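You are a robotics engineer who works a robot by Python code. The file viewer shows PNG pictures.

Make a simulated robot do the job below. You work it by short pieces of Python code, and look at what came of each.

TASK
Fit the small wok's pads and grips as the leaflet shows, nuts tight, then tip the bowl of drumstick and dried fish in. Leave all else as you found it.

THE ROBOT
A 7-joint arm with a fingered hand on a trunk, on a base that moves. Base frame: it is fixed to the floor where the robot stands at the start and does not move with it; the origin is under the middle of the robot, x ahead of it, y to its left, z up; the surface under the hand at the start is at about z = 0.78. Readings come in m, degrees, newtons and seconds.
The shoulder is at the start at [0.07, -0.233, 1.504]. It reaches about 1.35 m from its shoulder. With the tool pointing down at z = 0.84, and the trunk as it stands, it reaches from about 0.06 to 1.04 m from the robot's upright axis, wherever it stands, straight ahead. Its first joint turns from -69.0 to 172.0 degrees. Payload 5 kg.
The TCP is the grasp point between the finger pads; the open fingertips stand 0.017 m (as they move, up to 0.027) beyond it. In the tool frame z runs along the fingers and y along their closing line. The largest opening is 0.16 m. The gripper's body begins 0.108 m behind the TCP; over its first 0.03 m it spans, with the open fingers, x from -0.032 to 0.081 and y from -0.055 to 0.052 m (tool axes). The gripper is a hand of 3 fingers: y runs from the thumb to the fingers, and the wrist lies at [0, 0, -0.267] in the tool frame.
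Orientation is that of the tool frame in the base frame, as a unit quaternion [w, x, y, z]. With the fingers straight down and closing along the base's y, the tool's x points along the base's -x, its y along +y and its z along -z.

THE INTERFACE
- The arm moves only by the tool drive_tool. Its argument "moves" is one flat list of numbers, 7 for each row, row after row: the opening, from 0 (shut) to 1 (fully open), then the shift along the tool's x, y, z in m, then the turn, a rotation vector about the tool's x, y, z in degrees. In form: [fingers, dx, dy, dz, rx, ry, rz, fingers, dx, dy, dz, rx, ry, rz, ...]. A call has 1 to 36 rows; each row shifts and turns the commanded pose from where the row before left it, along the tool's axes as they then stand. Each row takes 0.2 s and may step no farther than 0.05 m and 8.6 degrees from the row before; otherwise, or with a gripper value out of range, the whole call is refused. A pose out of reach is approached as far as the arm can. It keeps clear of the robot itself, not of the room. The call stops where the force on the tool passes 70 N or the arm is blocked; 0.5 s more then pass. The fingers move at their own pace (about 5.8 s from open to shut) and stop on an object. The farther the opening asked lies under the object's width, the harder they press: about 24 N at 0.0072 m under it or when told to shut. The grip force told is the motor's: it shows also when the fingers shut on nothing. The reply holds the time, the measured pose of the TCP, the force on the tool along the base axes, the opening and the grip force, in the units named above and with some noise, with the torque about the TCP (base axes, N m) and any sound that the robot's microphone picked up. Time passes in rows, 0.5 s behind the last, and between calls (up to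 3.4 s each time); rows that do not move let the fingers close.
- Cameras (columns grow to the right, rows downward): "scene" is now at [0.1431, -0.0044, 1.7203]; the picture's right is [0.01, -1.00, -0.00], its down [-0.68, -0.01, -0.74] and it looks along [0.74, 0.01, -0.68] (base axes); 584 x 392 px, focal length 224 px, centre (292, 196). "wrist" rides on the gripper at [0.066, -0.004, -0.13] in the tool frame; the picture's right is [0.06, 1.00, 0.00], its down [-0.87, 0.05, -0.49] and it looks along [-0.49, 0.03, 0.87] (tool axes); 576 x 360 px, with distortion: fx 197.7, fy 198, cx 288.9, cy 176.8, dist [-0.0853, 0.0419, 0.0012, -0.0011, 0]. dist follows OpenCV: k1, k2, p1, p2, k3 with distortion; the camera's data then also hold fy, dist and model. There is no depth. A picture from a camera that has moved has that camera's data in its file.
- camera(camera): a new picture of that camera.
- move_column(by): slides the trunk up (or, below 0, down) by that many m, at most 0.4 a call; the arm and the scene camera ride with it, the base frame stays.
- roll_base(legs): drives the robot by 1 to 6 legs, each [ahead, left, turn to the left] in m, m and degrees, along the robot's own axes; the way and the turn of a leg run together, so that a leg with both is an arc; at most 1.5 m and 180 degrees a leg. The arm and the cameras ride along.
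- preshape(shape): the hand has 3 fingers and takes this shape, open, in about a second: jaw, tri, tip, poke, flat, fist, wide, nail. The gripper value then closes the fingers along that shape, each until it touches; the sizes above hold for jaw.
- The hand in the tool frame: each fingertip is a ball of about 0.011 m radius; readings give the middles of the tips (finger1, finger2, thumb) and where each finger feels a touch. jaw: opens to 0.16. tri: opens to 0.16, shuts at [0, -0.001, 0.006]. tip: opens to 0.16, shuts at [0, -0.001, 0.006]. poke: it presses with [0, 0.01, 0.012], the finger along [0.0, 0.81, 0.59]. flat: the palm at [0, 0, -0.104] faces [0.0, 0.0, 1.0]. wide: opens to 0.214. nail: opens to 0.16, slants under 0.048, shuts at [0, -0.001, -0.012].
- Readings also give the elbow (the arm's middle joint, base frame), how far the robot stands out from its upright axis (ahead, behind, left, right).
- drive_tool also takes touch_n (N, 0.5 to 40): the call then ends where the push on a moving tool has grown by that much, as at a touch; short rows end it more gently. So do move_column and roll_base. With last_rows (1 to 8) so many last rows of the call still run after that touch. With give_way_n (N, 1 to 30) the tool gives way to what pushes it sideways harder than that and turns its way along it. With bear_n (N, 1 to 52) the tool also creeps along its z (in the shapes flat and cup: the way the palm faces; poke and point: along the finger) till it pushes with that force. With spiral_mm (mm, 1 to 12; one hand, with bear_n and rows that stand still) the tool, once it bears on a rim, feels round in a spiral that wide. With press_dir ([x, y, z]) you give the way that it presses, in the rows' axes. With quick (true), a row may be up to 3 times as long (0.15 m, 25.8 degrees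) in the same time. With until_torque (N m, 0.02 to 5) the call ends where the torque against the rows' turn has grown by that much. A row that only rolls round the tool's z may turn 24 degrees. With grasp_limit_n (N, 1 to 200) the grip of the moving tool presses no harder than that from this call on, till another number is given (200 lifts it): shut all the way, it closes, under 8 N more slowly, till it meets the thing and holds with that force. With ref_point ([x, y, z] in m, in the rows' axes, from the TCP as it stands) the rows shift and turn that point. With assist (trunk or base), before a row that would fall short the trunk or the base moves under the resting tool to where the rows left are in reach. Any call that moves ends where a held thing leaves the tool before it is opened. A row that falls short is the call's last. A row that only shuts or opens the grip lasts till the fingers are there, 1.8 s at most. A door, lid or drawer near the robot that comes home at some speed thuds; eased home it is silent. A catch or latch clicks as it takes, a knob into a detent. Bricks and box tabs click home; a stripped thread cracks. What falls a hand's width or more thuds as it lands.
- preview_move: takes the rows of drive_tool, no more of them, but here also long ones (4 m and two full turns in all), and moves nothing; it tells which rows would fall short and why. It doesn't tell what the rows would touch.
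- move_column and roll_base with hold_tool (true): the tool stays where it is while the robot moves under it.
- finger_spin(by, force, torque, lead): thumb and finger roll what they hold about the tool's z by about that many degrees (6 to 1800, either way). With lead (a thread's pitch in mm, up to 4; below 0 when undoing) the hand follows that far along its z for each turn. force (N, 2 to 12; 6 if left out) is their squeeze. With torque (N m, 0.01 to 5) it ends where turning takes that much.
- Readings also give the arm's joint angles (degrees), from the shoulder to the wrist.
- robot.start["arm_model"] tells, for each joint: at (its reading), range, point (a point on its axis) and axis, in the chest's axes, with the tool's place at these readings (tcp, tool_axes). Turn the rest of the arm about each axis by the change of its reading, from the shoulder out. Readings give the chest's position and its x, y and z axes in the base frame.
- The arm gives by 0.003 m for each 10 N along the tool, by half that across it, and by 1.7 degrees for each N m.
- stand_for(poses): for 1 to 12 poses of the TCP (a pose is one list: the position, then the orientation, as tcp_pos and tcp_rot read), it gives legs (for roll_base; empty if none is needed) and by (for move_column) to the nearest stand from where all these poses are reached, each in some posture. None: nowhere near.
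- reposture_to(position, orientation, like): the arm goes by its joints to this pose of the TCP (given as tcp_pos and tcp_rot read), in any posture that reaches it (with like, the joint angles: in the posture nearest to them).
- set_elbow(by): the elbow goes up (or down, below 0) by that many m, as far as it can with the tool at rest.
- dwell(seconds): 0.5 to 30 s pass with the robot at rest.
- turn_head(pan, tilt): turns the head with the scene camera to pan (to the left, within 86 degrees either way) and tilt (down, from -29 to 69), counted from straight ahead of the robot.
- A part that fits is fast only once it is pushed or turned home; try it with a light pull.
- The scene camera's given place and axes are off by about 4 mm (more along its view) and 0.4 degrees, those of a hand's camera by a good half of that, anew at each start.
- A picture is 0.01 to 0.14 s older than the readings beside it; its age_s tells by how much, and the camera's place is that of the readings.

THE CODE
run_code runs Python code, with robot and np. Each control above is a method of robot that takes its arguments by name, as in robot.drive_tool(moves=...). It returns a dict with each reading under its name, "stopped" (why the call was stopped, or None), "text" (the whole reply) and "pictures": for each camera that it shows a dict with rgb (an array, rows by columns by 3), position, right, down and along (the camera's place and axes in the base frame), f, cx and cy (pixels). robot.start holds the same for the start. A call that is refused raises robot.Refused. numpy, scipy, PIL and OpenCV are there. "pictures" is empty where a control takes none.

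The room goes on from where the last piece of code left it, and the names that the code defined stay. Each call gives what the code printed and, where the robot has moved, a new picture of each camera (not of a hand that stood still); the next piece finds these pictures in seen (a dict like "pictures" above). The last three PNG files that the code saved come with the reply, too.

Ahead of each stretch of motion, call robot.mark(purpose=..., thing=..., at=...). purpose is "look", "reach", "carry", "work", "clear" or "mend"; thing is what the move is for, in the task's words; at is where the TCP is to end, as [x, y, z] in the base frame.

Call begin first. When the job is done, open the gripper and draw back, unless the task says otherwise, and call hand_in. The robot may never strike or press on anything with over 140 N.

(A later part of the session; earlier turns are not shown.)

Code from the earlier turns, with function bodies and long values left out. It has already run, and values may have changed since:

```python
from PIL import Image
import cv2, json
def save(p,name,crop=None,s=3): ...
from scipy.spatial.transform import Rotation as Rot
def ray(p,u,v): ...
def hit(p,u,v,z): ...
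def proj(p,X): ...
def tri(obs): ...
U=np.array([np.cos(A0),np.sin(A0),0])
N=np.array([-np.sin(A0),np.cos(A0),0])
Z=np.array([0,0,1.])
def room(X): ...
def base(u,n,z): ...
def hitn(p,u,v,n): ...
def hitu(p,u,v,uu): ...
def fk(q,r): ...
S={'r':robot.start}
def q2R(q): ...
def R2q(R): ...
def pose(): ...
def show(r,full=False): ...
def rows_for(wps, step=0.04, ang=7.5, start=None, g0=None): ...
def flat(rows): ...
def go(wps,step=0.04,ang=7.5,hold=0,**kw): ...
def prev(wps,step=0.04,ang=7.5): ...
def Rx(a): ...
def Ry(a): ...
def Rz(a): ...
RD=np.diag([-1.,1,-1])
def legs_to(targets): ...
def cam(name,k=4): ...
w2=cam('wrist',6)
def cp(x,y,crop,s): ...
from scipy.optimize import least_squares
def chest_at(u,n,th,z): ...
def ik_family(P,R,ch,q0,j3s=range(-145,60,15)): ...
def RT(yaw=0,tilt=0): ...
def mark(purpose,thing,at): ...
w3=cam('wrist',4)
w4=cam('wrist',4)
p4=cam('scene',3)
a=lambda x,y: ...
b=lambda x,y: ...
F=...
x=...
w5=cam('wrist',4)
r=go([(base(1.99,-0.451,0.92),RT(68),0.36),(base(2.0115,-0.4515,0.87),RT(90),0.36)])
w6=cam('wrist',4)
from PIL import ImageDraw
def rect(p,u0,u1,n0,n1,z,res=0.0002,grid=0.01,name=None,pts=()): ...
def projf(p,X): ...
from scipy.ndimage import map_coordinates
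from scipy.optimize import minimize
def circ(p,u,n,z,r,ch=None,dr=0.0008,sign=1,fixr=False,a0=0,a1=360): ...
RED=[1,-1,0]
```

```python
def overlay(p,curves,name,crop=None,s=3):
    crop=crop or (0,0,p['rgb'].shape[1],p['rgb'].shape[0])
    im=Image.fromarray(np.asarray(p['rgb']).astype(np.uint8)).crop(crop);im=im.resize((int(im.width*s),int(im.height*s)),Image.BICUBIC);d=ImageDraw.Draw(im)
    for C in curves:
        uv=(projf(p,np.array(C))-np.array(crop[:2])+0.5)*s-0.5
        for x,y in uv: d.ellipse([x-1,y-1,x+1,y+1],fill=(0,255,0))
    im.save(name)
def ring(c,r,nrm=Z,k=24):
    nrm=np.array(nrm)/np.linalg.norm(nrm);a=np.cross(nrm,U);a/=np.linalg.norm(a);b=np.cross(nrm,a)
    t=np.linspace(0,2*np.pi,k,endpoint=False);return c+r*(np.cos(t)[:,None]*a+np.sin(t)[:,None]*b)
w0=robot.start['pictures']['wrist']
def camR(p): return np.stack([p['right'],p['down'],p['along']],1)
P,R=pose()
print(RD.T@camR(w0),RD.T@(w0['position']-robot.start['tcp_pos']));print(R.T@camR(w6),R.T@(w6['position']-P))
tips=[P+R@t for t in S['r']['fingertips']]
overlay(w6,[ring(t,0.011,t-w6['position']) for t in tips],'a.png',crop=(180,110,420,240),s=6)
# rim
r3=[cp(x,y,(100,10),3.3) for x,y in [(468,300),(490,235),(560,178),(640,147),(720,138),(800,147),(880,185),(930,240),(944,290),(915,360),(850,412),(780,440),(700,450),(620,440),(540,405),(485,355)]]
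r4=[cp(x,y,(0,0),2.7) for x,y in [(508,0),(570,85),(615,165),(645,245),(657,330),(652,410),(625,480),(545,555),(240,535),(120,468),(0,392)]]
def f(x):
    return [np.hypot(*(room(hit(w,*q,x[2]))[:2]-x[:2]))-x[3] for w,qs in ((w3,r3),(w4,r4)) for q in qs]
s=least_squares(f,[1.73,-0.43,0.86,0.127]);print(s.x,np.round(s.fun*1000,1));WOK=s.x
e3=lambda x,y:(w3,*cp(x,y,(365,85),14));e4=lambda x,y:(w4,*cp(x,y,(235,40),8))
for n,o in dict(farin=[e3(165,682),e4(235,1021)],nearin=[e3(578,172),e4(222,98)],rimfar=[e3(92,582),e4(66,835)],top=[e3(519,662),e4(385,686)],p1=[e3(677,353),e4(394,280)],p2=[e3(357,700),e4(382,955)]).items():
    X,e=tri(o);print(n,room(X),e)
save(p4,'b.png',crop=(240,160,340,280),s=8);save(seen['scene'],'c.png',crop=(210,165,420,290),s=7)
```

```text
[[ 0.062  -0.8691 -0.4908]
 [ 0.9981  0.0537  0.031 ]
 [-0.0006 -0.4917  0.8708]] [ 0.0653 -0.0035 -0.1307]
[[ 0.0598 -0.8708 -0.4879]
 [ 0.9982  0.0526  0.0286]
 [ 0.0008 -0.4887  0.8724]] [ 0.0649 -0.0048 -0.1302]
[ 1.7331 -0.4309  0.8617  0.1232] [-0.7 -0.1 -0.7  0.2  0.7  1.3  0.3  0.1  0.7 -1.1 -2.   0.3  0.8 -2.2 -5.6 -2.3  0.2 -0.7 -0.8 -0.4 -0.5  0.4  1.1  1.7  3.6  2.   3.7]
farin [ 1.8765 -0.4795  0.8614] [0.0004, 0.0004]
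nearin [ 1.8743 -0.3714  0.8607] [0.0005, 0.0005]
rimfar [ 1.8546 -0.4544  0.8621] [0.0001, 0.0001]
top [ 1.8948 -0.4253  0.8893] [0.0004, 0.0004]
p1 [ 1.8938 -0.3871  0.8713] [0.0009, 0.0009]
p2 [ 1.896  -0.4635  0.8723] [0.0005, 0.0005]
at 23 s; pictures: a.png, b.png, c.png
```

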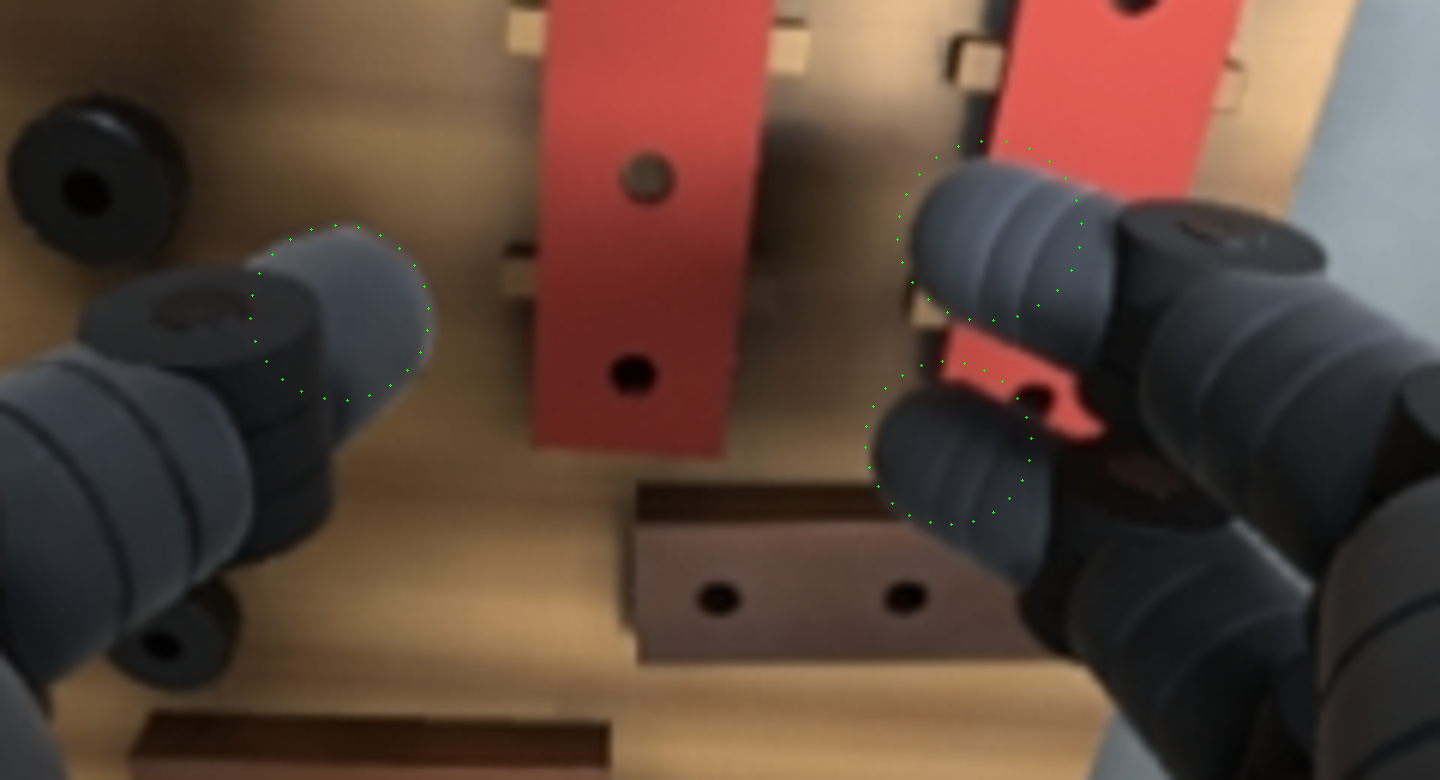

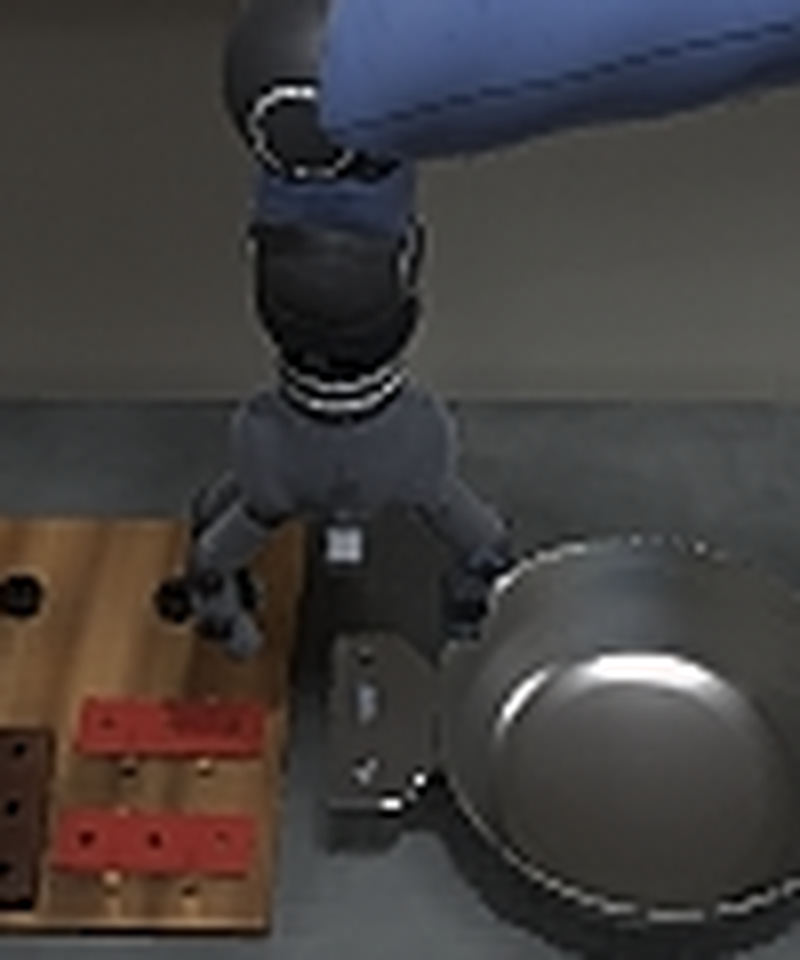

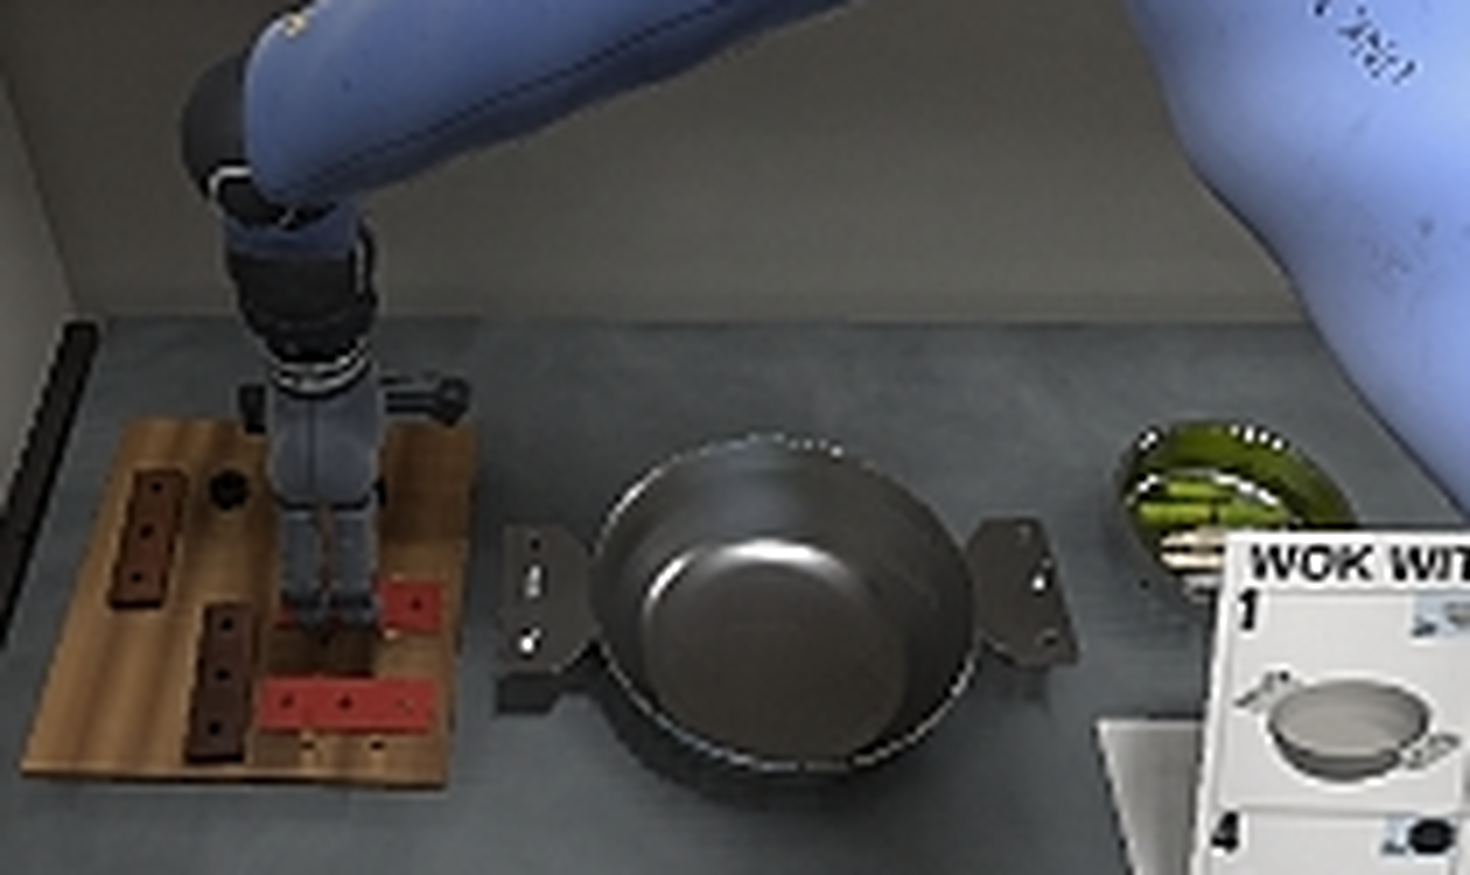

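```python
T={'w0':(w0,[0.7899, -0.1303, 0.8893],[0,0,1,0]),'w2':(w2,[1.3059, 0.3335, 1.0291],[0.295, 0.526, 0.771, -0.202]),'w3':(w3,[1.6816, 0.3384, 1.029],[0.292, 0.534, 0.766, -0.206]),'w4':(w4,[1.9378, 0.2462, 0.9229],[0.002, 0.57, 0.822, 0.0]),'w5':(w5,[1.9377, 0.2463, 0.9228],[0.002, 0.57, 0.822, 0.0]),'w6':(w6,[2.0416, 0.2828, 0.8699],[0.0, -0.179, 0.984, -0.001])}
for k,(w,P,q) in T.items():
    R=q2R(q);w['P']=np.array(P);w['R']=R
    print(k,R.T@(w['position']-P),Rot.from_matrix(R.T@camR(w)@(RD.T@camR(w0)).T).as_rotvec(degrees=True))
print(S['r']['tcp_pos'],S['r']['tcp_rot'])
print(S['r']['pictures']['wrist']['position'],seen['wrist']['position'],w6['position'])
x=robot.camera(camera='wrist');print(x.keys(),x['pictures']['wrist']['position'])
```

```text
w0 [ 0.0653 -0.0035 -0.1307] [-0.  0.  0.]
w2 [ 0.066  -0.0025 -0.1298] [-0.0249 -0.107   0.049 ]
w3 [ 0.065  -0.003  -0.1311] [ 0.0309 -0.0019 -0.04  ]
w4 [ 0.0657 -0.0044 -0.1294] [ 0.0626  0.0251 -0.1397]
w5 [ 0.0658 -0.0045 -0.1294] [ 0.058   0.022  -0.1307]
w6 [ 0.0649 -0.0048 -0.1302] [0.088  0.1892 0.1254]
[2.0416, 0.2828, 0.8699] [0.0, -0.179, 0.984, -0.001]
Traceback (most recent call last):
  File "code18", line 7, in <module>
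    print(S['r']['pictures']['wrist']['position'],seen['wrist']['position'],w6['position'])
          ~~~~~~~~~~~~~~~~~~^^^^^^^^^
KeyError: 'wrist'
at 23 s; pictures: none, as the robot has not moved
```

```python
_cam=cam
def cam(name,k=4):
    p=_cam(name,k);p['P'],p['R']=pose();p['tips']=S['r']['fingertips'];return p
mark("reach","pad",base(2.0118,-0.3695,0.812))
r=go([(base(2.0118,-0.385,0.85),RT(89.5),0.35,0.025),(base(2.0118,-0.3695,0.835),RT(89.5),0.35,0.012)])
w7=cam('wrist')
r=go([(base(2.0118,-0.3695,0.812),RT(89.5),0.35,0.006)],touch_n=3)
w8=cam('wrist');save(w8,'a.png',crop=(150,40,450,270),s=4.5)
print(r['fingertips'])
RED=[1,-0.8,0]
for k in ('pB1','pB2','pB3'):
    X=room(tri(F[k])[0])
    for nm,w in (('w5',w5),('w7',w7),('w8',w8)): print(k,nm,*circ(w,X[0],X[1],0.807,0.0045,RED))
```

```text
t: 24.9 | tcp_pos: [2.0144, 0.357, 0.8344] | tcp_rot: [0.0, -0.174, 0.985, 0.002] | force: [0.8, 0.8, -0.1] | wrist_torque: [0.03, 0.0, -0.01] | width: 0.0564 | gripper_force: 0.0 | shape: tip | joint angles: [88.0, -3.2, -128.6, 86.7, -51.5, 0.0, 1.1] | joints allow a turn about the tool's z of: [180.0, -180.0] | robot x, y, heading: [1.6294, 0.9255, -69.8]
room tcp [ 2.0119 -0.3711  0.8344] elbow [ 1.6808 -0.3314  1.4647] stopped None
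t: 26.3 | tcp_pos: [2.0136, 0.359, 0.8122] | tcp_rot: [0.0, -0.173, 0.985, 0.0] | force: [0.0, -0.4, -0.5] | wrist_torque: [0.03, 0.0, 0.01] | width: 0.0564 | gripper_force: 0.2 | shape: tip | joint angles: [84.8, -2.2, -126.4, 85.1, -53.6, -2.6, -1.3] | joints allow a turn about the tool's z of: [190.0, -180.0] | robot x, y, heading: [1.6293, 0.9255, -69.8]
room tcp [ 2.0118 -0.3689  0.8122] elbow [ 1.6739 -0.3285  1.4278] stopped None
[[0.0153, 0.0389, 0.006], [-0.0151, 0.0393, 0.0062], [0.0004, -0.0398, 0.005]]
pB1 w5 [ 1.9742 -0.3761  0.807 ] 0.004263382563150837 7.230215342465353
pB1 w7 [ 1.9734 -0.3763  0.807 ] 0.0045403965405993105 7.692931264834229
pB1 w8 [ 1.9734 -0.376   0.807 ] 0.004586339947873937 7.900586936977007
pB2 w5 [ 2.0122 -0.3764  0.807 ] 0.004191881338223973 7.4413261554187
pB2 w7 [ 2.0113 -0.3766  0.807 ] 0.004355796341834384 6.067075434676198
pB2 w8 [ 2.0117 -0.3764  0.807 ] 0.0044138474393603955 5.705124036399428
pB3 w5 [ 2.0502 -0.3766  0.807 ] 0.004108450573044435 7.409094282393674
pB3 w7 [ 2.0491 -0.3772  0.807 ] 0.0038376518036137195 4.944334035892015
pB3 w8 [ 2.0501 -0.3768  0.807 ] 0.004182622596740884 4.932432128641748
at 26 s; pictures: scene, wrist, a.png
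```

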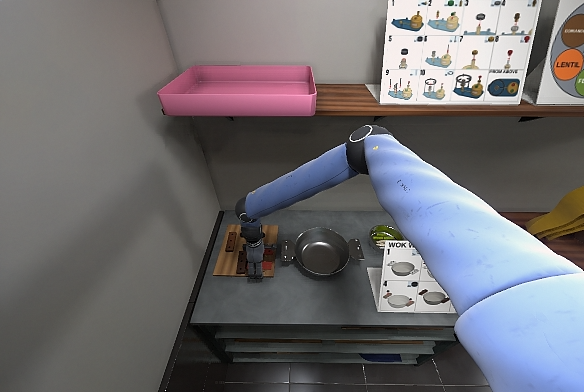

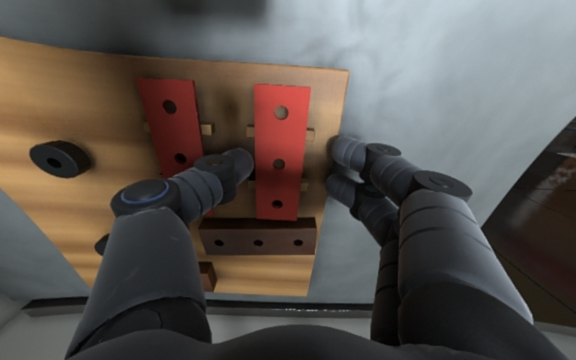

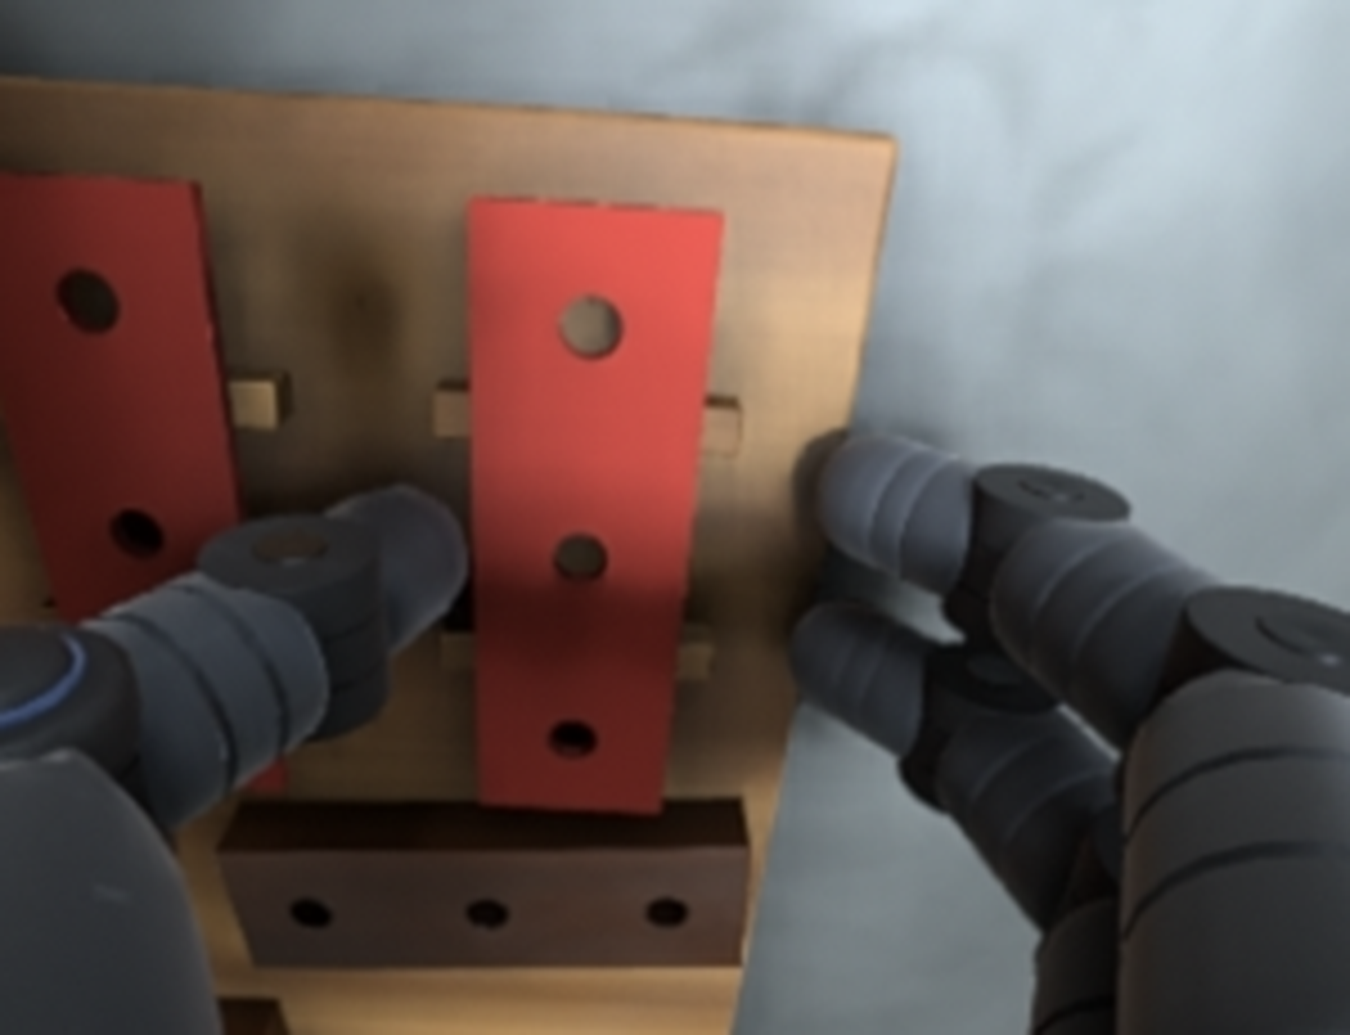

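```python
def grip(g,n=1,**kw):
    r=robot.drive_tool(moves=flat([[g,0,0,0,0,0,0]]*n),**kw);S['g']=g;show(r);print(r['fingertips']);return r
r=grip(0.0,2,grasp_limit_n=8)
w9=cam('wrist');save(w9,'a.png',crop=(150,40,450,270),s=4.5)
```

```text
t: 28.3 | tcp_pos: [2.0135, 0.3591, 0.8126] | tcp_rot: [0.0, -0.173, 0.985, 0.0] | force: [-0.5, -0.1, 1.4] | mean force: [0.12, 0.05, -0.08] | wrist_torque: [0.02, 0.0, 0.01] | width: 0.0315 | gripper_force: 8.0 | shape: tip | touch: [[0.0147, 0.0189, 0.0084], [-0.0151, 0.0179, 0.0078], [-0.0004, -0.0169, 0.0082]] | joint angles: [84.8, -2.2, -126.3, 85.1, -53.6, -2.6, -1.3] | joints allow a turn about the tool's z of: [190.0, -180.0] | robot x, y, heading: [1.6293, 0.9255, -69.8]
room tcp [ 2.0117 -0.3688  0.8126] elbow [ 1.6713 -0.3287  1.4325] stopped None
[[0.0145, 0.0275, 0.0056], [-0.0152, 0.028, 0.006], [-0.0004, -0.0261, 0.005]]
at 28 s; pictures: scene, wrist, a.png
```

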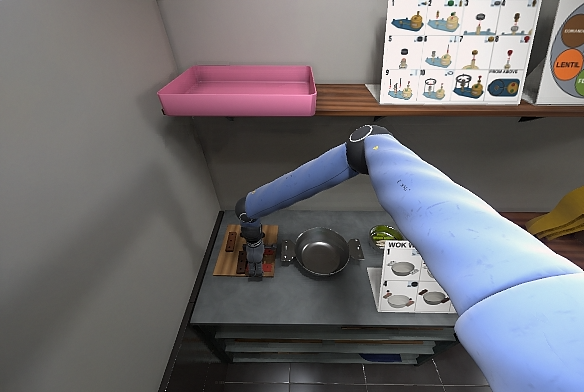

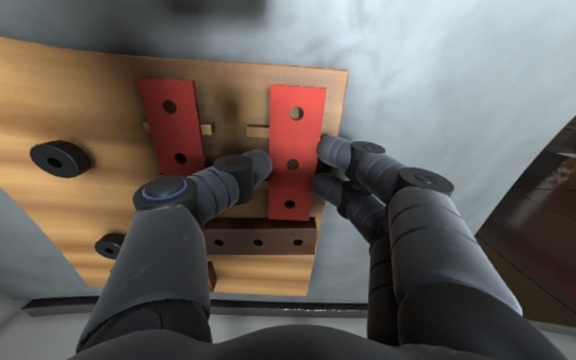

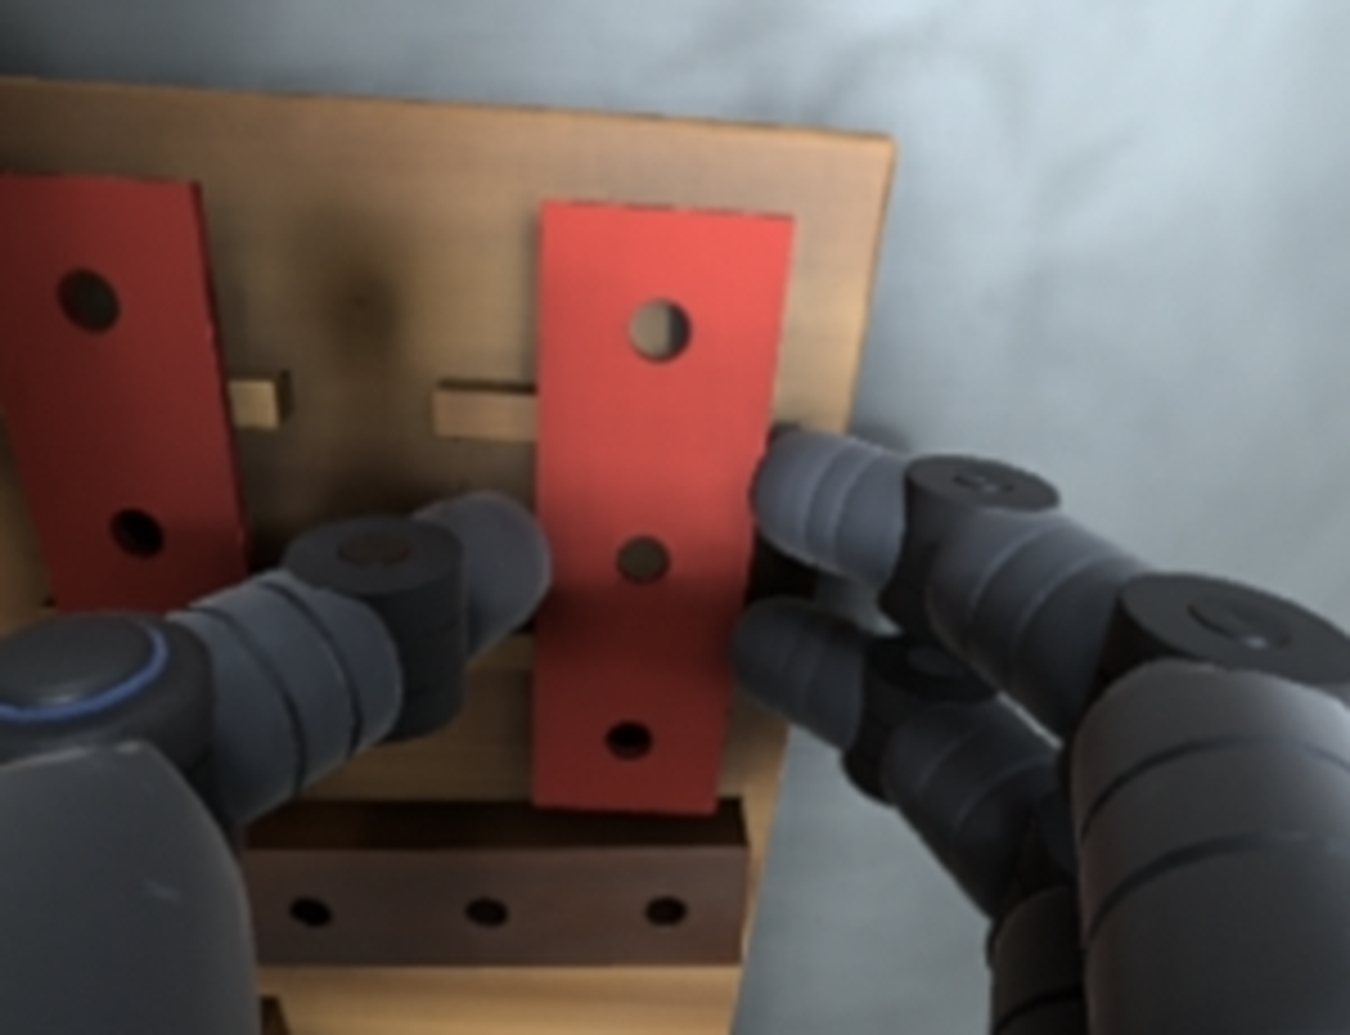

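```python
mark("carry","pad",base(1.8948,-0.4253,0.879))
P,R=pose()
r=go([(P+[0,0,0.024],None,None,0.008),(base(1.995,-0.385,0.905),RT(75),None,0.025),(base(1.928,-0.4243,0.91),RT(1.7),None,0.025)])
print(r['fingertips'])
w10=cam('wrist');save(w10,'a.png',crop=(150,40,450,270),s=4.5)
```

```text
t: 32.1 | tcp_pos: [1.9542, 0.2781, 0.9098] | tcp_rot: [-0.002, 0.559, 0.829, -0.002] | force: [-1.1, 0.4, -0.2] | wrist_torque: [0.0, 0.0, -0.01] | width: 0.0311 | gripper_force: 8.1 | shape: tip | touch: [[0.0146, 0.0197, 0.0081], [-0.0155, 0.0197, 0.008], [-0.0003, -0.0167, 0.0084]] | joint angles: [84.1, 11.0, -110.4, 89.7, -68.8, -6.0, 76.9] | joints allow a turn about the tool's z of: [100.0, -260.0] | robot x, y, heading: [1.6294, 0.9255, -69.8]
room tcp [ 1.9278 -0.4239  0.9098] elbow [ 1.5467 -0.3276  1.4349] stopped None
[[0.0145, 0.0275, 0.0056], [-0.0152, 0.028, 0.006], [-0.0004, -0.0261, 0.005]]
at 32 s; pictures: scene, wrist, a.png
```

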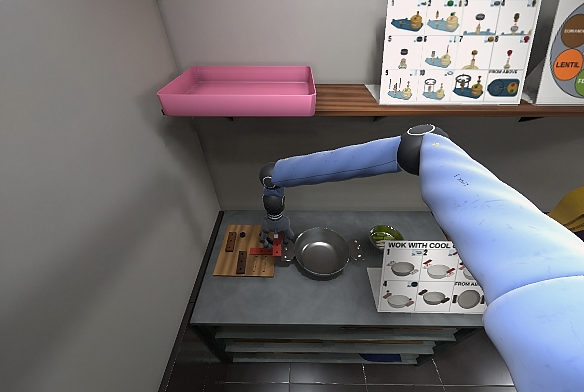

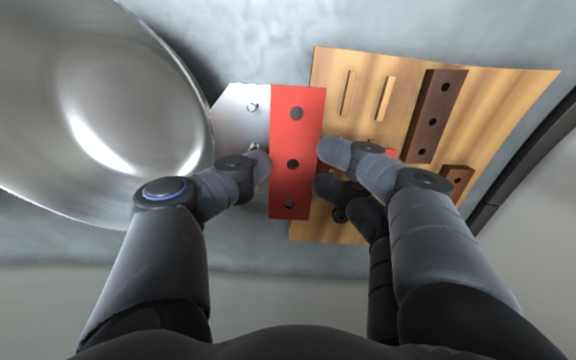

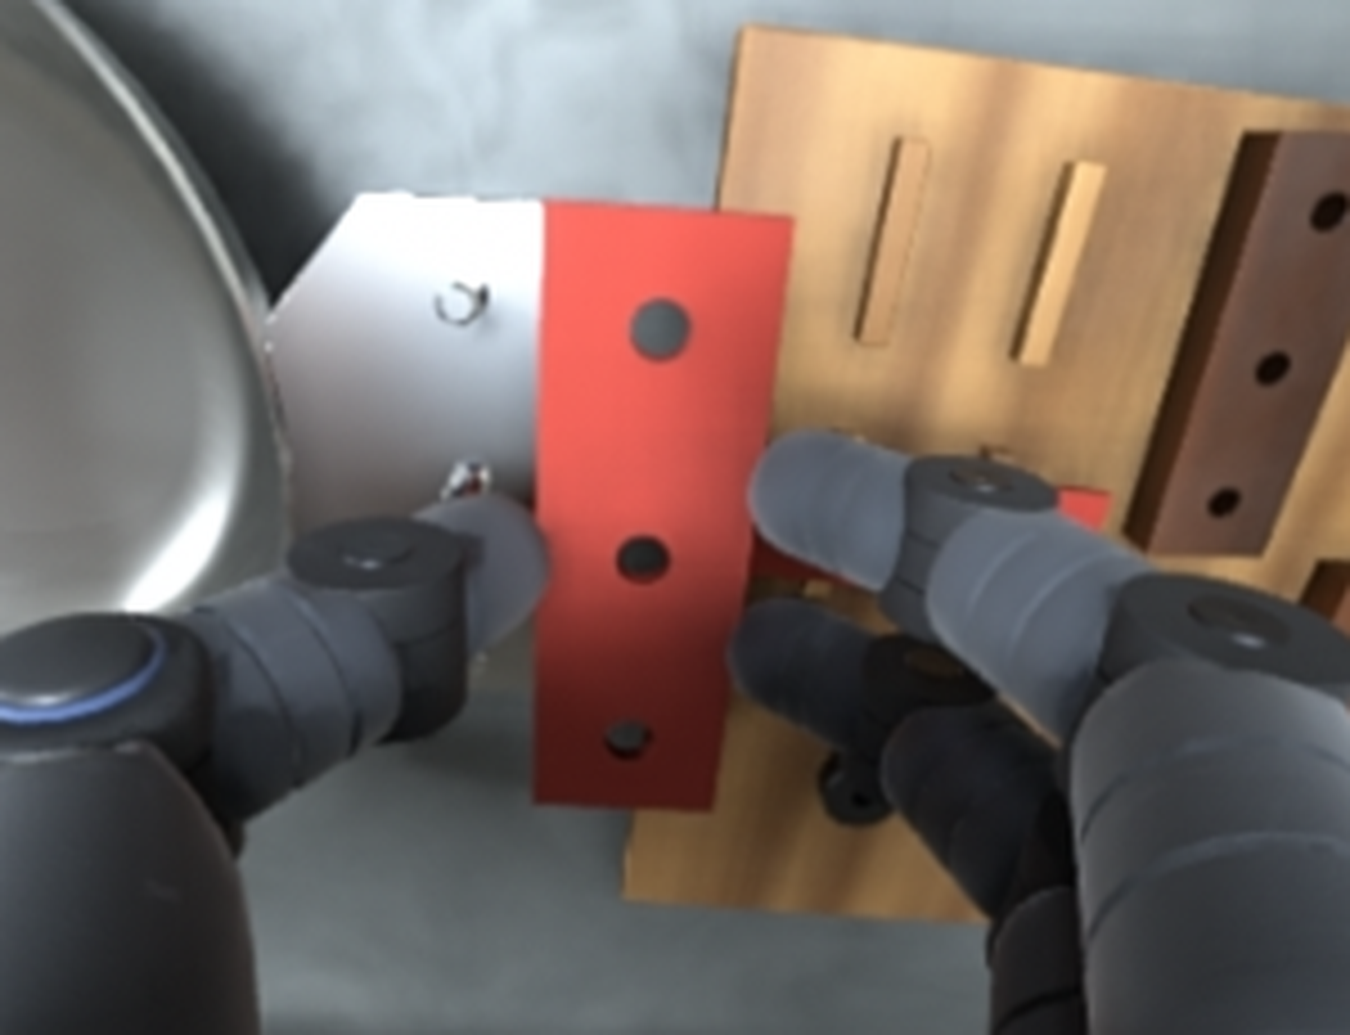

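```python
from scipy.ndimage import gaussian_filter1d
RM=np.stack([U,N,Z],1)
def plate_model(L=0.11,W=0.036,hr=0.0046,skip=True):
    # plate frame: x = across (room u at yaw 0), y = along (room n at yaw 0)
    pts=[];nr=[]
    for y in np.linspace(-L/2+.003,L/2-.003,36):
        if not(skip and -0.018<y<0.016): pts.append([-W/2,y,0]);nr.append([-1,0,0])
        if not(skip and -0.032<y<0.028): pts.append([W/2,y,0]);nr.append([1,0,0])
    for x in np.linspace(-W/2+.003,W/2-.003,12):
        for s in (1,-1): pts.append([x,s*L/2,0]);nr.append([0,s,0])
    for y in (-.038,0,.038):
        for t in np.linspace(0,2*np.pi,14,endpoint=False):
            pts.append([hr*np.cos(t),y+hr*np.sin(t),0]);nr.append([-np.cos(t),-np.sin(t),0])
    return np.array(pts),np.array(nr,float)
def edge_obs(p,g,X,Nn,rng,sign):
    a=projf(p,X);T=np.cross(Z,Nn);t=projf(p,X+1e-4*T)-a;t/=np.linalg.norm(t,axis=1)[:,None]
    n=np.stack([-t[:,1],t[:,0]],1);n*=np.sign(((projf(p,X+1e-4*Nn)-a)*n).sum(1))[:,None]
    s=np.arange(-rng-1,rng+1.01,0.1);Q=a[:,None]+s[None,:,None]*n[:,None]
    prof=map_coordinates(g,[Q[...,1],Q[...,0]],order=3,mode='nearest')
    d=-gaussian_filter1d(prof,5,axis=1,order=1)*10;d=np.abs(d) if sign==0 else sign*d
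    d=d[:,10:-10];k=d.argmax(1);st=d.max(1)
    ok=(k>0)&(k<d.shape[1]-1)
    return a+s[10:-10][k][:,None]*n,n,st*ok
def fit_model(p,model,c,yaw,ch,sign=1,free='xyzabc',thr=3,rngs=(4,2.5,1.5),tilt=(0,0),name=None,crop=(230,60,360,240)):
    pts,nr=model;g=np.asarray(p['rgb'],float)@np.array(ch)
    x=np.array([*c,tilt[0],tilt[1],yaw],float);idx=['xyzabc'.index(k) for k in free]
    def XF(x):
        R=RM@Rx(x[3])@Ry(x[4])@Rz(x[5]);return base(*x[:3])+pts@R.T,nr@R.T
    for rng in rngs:
        q,n,st=edge_obs(p,g,*XF(x),rng,sign);m=st>thr
        def f(y):
            xx=x.copy();xx[idx]=y;return ((projf(p,XF(xx)[0])-q)*n).sum(1)[m]
        s=least_squares(f,x[idx],loss='cauchy',f_scale=0.25,x_scale=np.array([1e-3]*3+[1]*3)[idx]);x[idx]=s.x
    if name: overlay(p,[XF(x)[0][m]],name,crop=crop,s=6)
    return x,int(m.sum()),round(float(np.median(np.abs(s.fun))),2)
PM=plate_model()
c=room(w10['P'])+[0,0,-0.005]
print(fit_model(w10,PM,c,1.7,RED,name='a.png'))
print(fit_model(w10,PM,c,1.7,RED,free='xyzc'))
for w in (w5,w7,w8): print('padB',fit_model(w,PM,[2.0117,-0.3764,0.807],89.5,RED,free='xyzc'))
print('w9',fit_model(w9,PM,[2.0117,-0.366,0.807],89.5,RED))
for w in (w5,w6): print('padA',fit_model(w,PM,[2.011,-0.452,0.807],89.5,RED,free='xyzc'))
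rect(w10,1.85,1.92,-0.49,-0.36,0.8715,res=0.00012,name='b.png',pts=[(1.8938,-0.3871,0.004)])
rect(w5,1.85,1.92,-0.49,-0.36,0.8715,res=0.00012,name='c.png',pts=[(1.8938,-0.3871,0.004),(1.896,-0.4635,0.004)])
```

```text
(array([ 1.9297, -0.4216,  0.9043,  0.3098,  5.2065,  1.5266]), 102, 0.21)
(array([ 1.9295, -0.4217,  0.9039,  0.    ,  0.    ,  1.598 ]), 102, 0.2)
padB (array([ 2.0122, -0.3765,  0.8075,  0.    ,  0.    , 89.6112]), 107, 0.1)
padB (array([ 2.0115, -0.3768,  0.8072,  0.    ,  0.    , 89.4463]), 107, 0.1)
padB (array([ 2.0112, -0.3764,  0.8085,  0.    ,  0.    , 89.4711]), 107, 0.1)
w9 (array([ 2.0112, -0.3659,  0.8083,  0.2393, -0.3071, 89.6964]), 107, 0.1)
padA (array([ 2.0118, -0.4515,  0.8066,  0.    ,  0.    , 89.5466]), 99, 0.17)
padA (array([ 2.011 , -0.4527,  0.8066,  0.    ,  0.    , 89.2237]), 107, 0.19)
at 32 s; pictures: a.png, b.png, c.png
```

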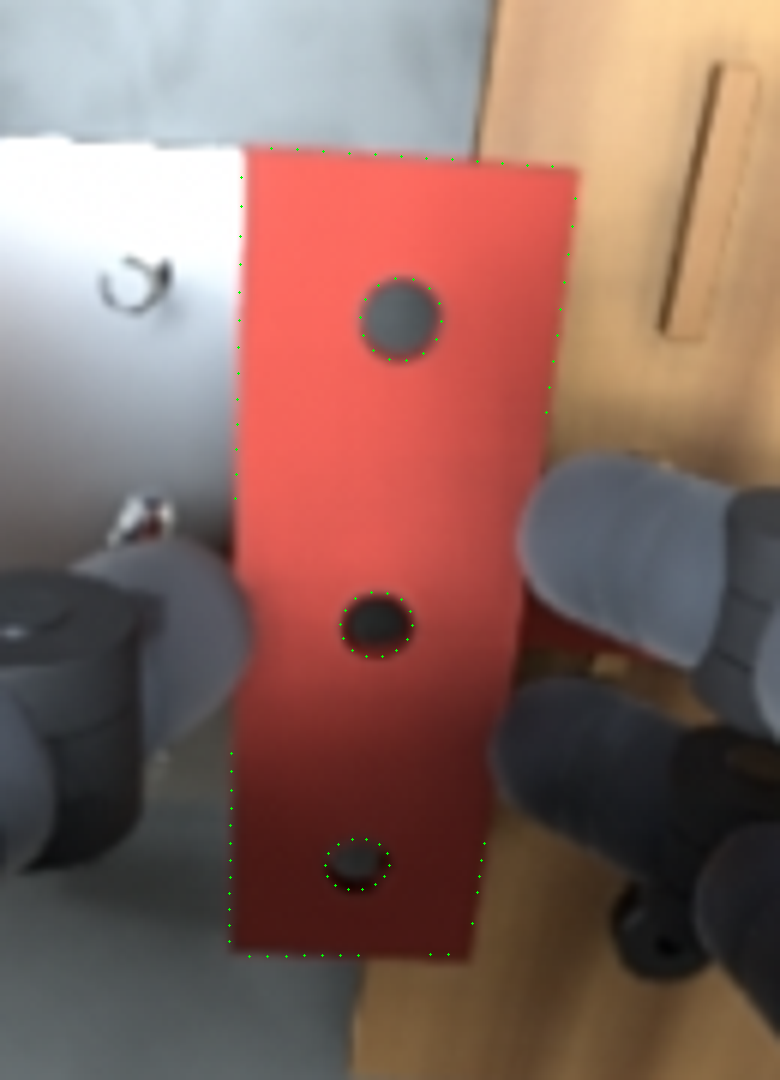

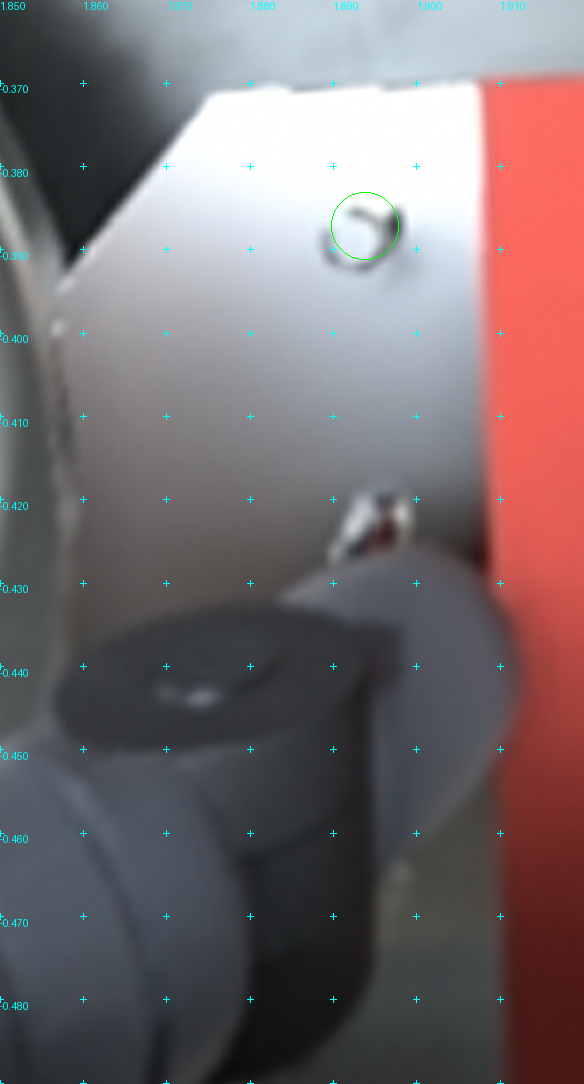

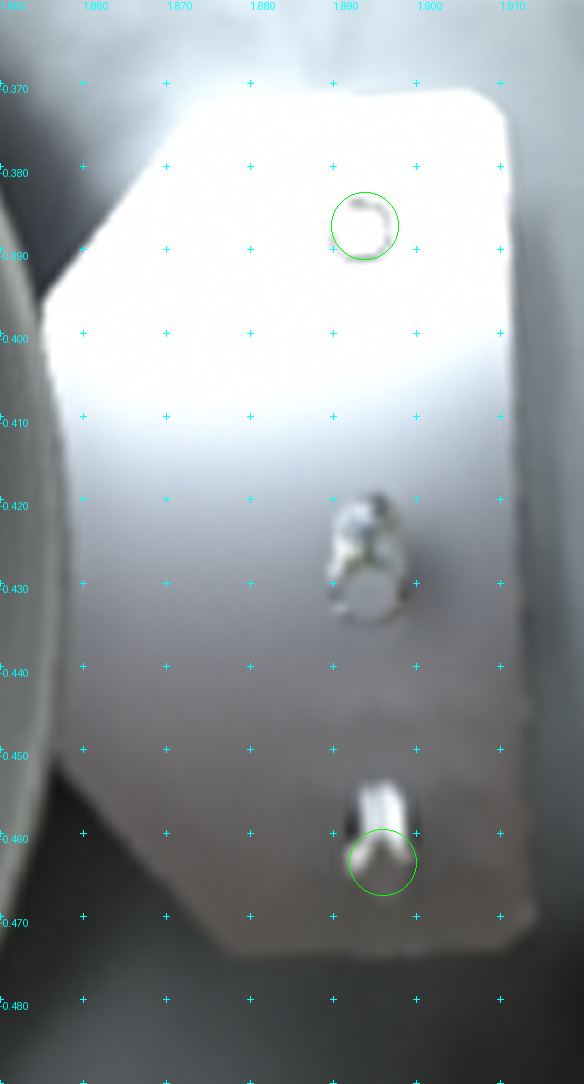

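```python
def xR(x): return RM@Rx(x[3])@Ry(x[4])@Rz(x[5])
def to_cam(p,x): C=camR(p); return C.T@(base(*x[:3])-p['position']),C.T@xR(x)
def from_cam(p,h):
    C=camR(p);R=RM.T@C@h[1];return np.r_[room(p['position']+C@h[0]),Rot.from_matrix(R).as_euler('XYZ',degrees=True)]
x9=fit_model(w9,PM,[2.0117,-0.366,0.807],89.5,RED,free='xyzc')[0]
H=to_cam(w9,x9);x10=from_cam(w10,H);print(x9,x10)
LUM=[.3,.59,.11]
print(fit_model(w10,PM,x10[:3],x10[5],LUM,sign=0,free='xyzc',rngs=(2,1.5)))
print(fit_model(w10,PM,x10[:3],x10[5],[1,0,0],sign=0,free='xyzc',rngs=(2,1.5)))
def nudge(du,dn,dz,dyaw=0,step=0.01,g=None,**kw):
    P,R=pose();return go([(P+base(du,dn,dz),Rz(dyaw)@R,g,step)],**kw)
d=np.array([1.8941,-0.4263,0.8965])-x10[:3]
r=nudge(*d,1.8-x10[5])
w11=cam('wrist');save(w11,'a.png',crop=(230,70,360,230),s=7);print(from_cam(w11,H))
```

```text
[ 2.0112 -0.3659  0.8085  0.      0.     89.6939] [ 1.9296 -0.4217  0.9048  0.1288  0.2587  1.7255]
(array([ 1.9297, -0.4215,  0.9045,  0.    ,  0.    ,  1.6239]), 103, 0.18)
(array([ 1.9296, -0.422 ,  0.9039,  0.    ,  0.    ,  1.6455]), 93, 0.2)
t: 33.3 | tcp_pos: [1.9223, 0.2627, 0.9005] | tcp_rot: [-0.001, 0.557, 0.83, -0.002] | force: [-0.2, -0.7, -0.2] | wrist_torque: [-0.01, -0.01, 0.0] | width: 0.0314 | gripper_force: 8.4 | shape: tip | touch: [[0.0149, 0.0188, 0.0081], [-0.0153, 0.0189, 0.0078], [-0.0003, -0.0165, 0.0077]] | joint angles: [84.2, 14.0, -111.5, 91.0, -67.4, -6.3, 75.1] | joints allow a turn about the tool's z of: [100.0, -260.0] | robot x, y, heading: [1.6294, 0.9255, -69.8]
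room tcp [ 1.8926 -0.4271  0.9005] elbow [ 1.5161 -0.3239  1.4356] stopped None
[ 1.8957 -0.4264  0.8975  0.0481  0.2946  1.8147]
at 33 s; pictures: scene, wrist, a.png
```

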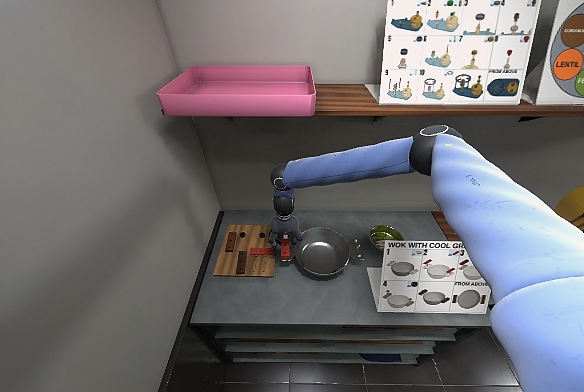

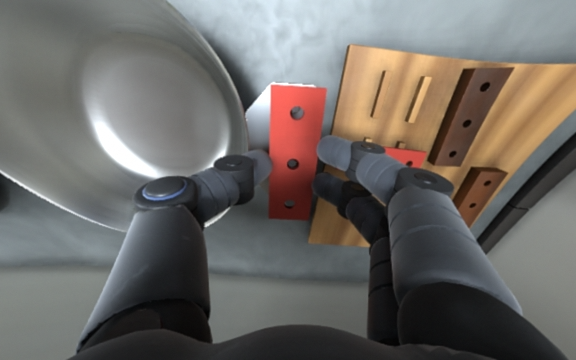

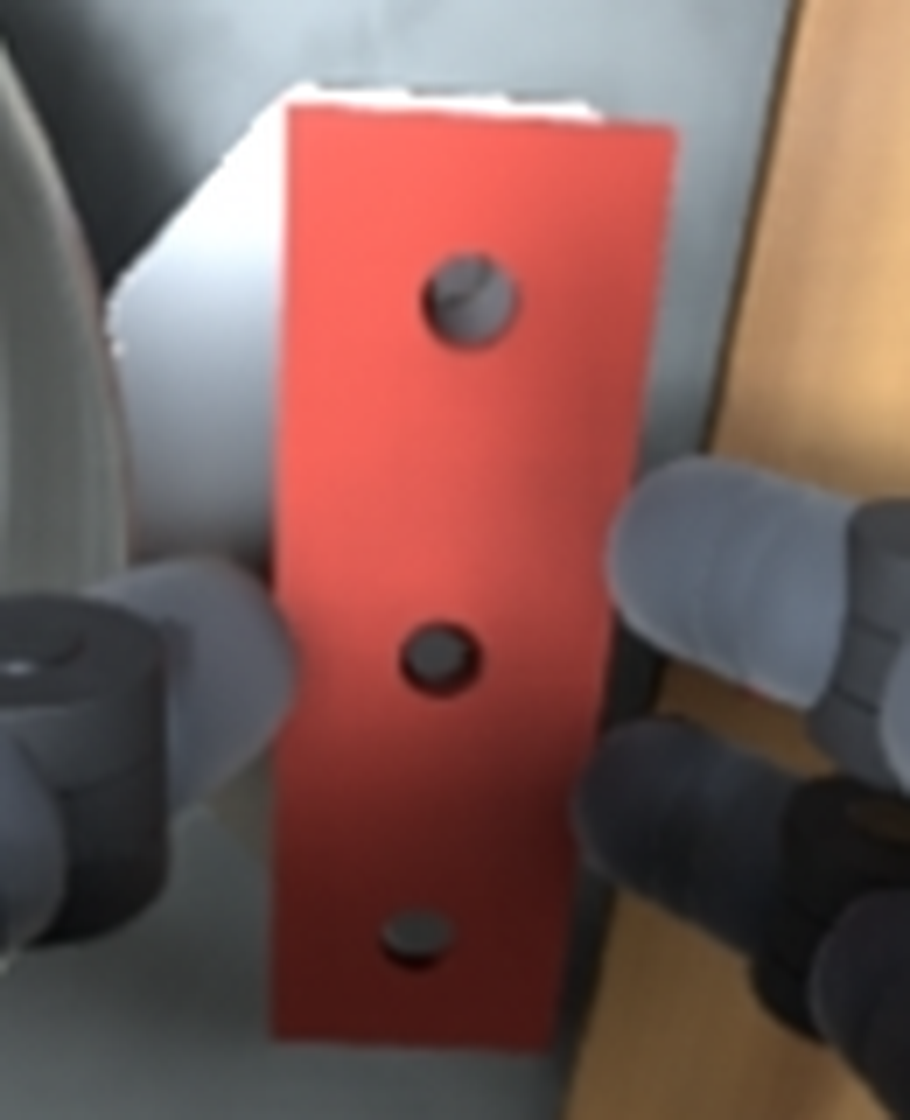

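```python
ims=[]
for w in (w5,w10,w11):
    rect(w,1.82,1.92,-0.51,-0.34,0.861,res=0.0002,name='t.png');ims.append(np.array(Image.open('t.png')))
Image.fromarray(np.hstack(ims)).save('a.png')
rect(w11,1.88,1.91,-0.405,-0.375,0.8715,res=0.00005,grid=0.005,name='t.png',pts=[(1.8933,-0.3879,0.004)]);i1=np.array(Image.open('t.png'))
wb=dict(w11);wb['rgb']=np.clip(w11['rgb']*2.5,0,255)
rect(wb,1.88,1.91,-0.442,-0.412,0.889,res=0.00005,grid=0.005,name='t.png',pts=[(1.8945,-0.4258,0.004)]);i2=np.array(Image.open('t.png'))
Image.fromarray(np.hstack([i1[:590],i2[:590]])).save('b.png')
import os;os.remove('t.png')
```

```text
at 33 s; pictures: a.png, b.png
```

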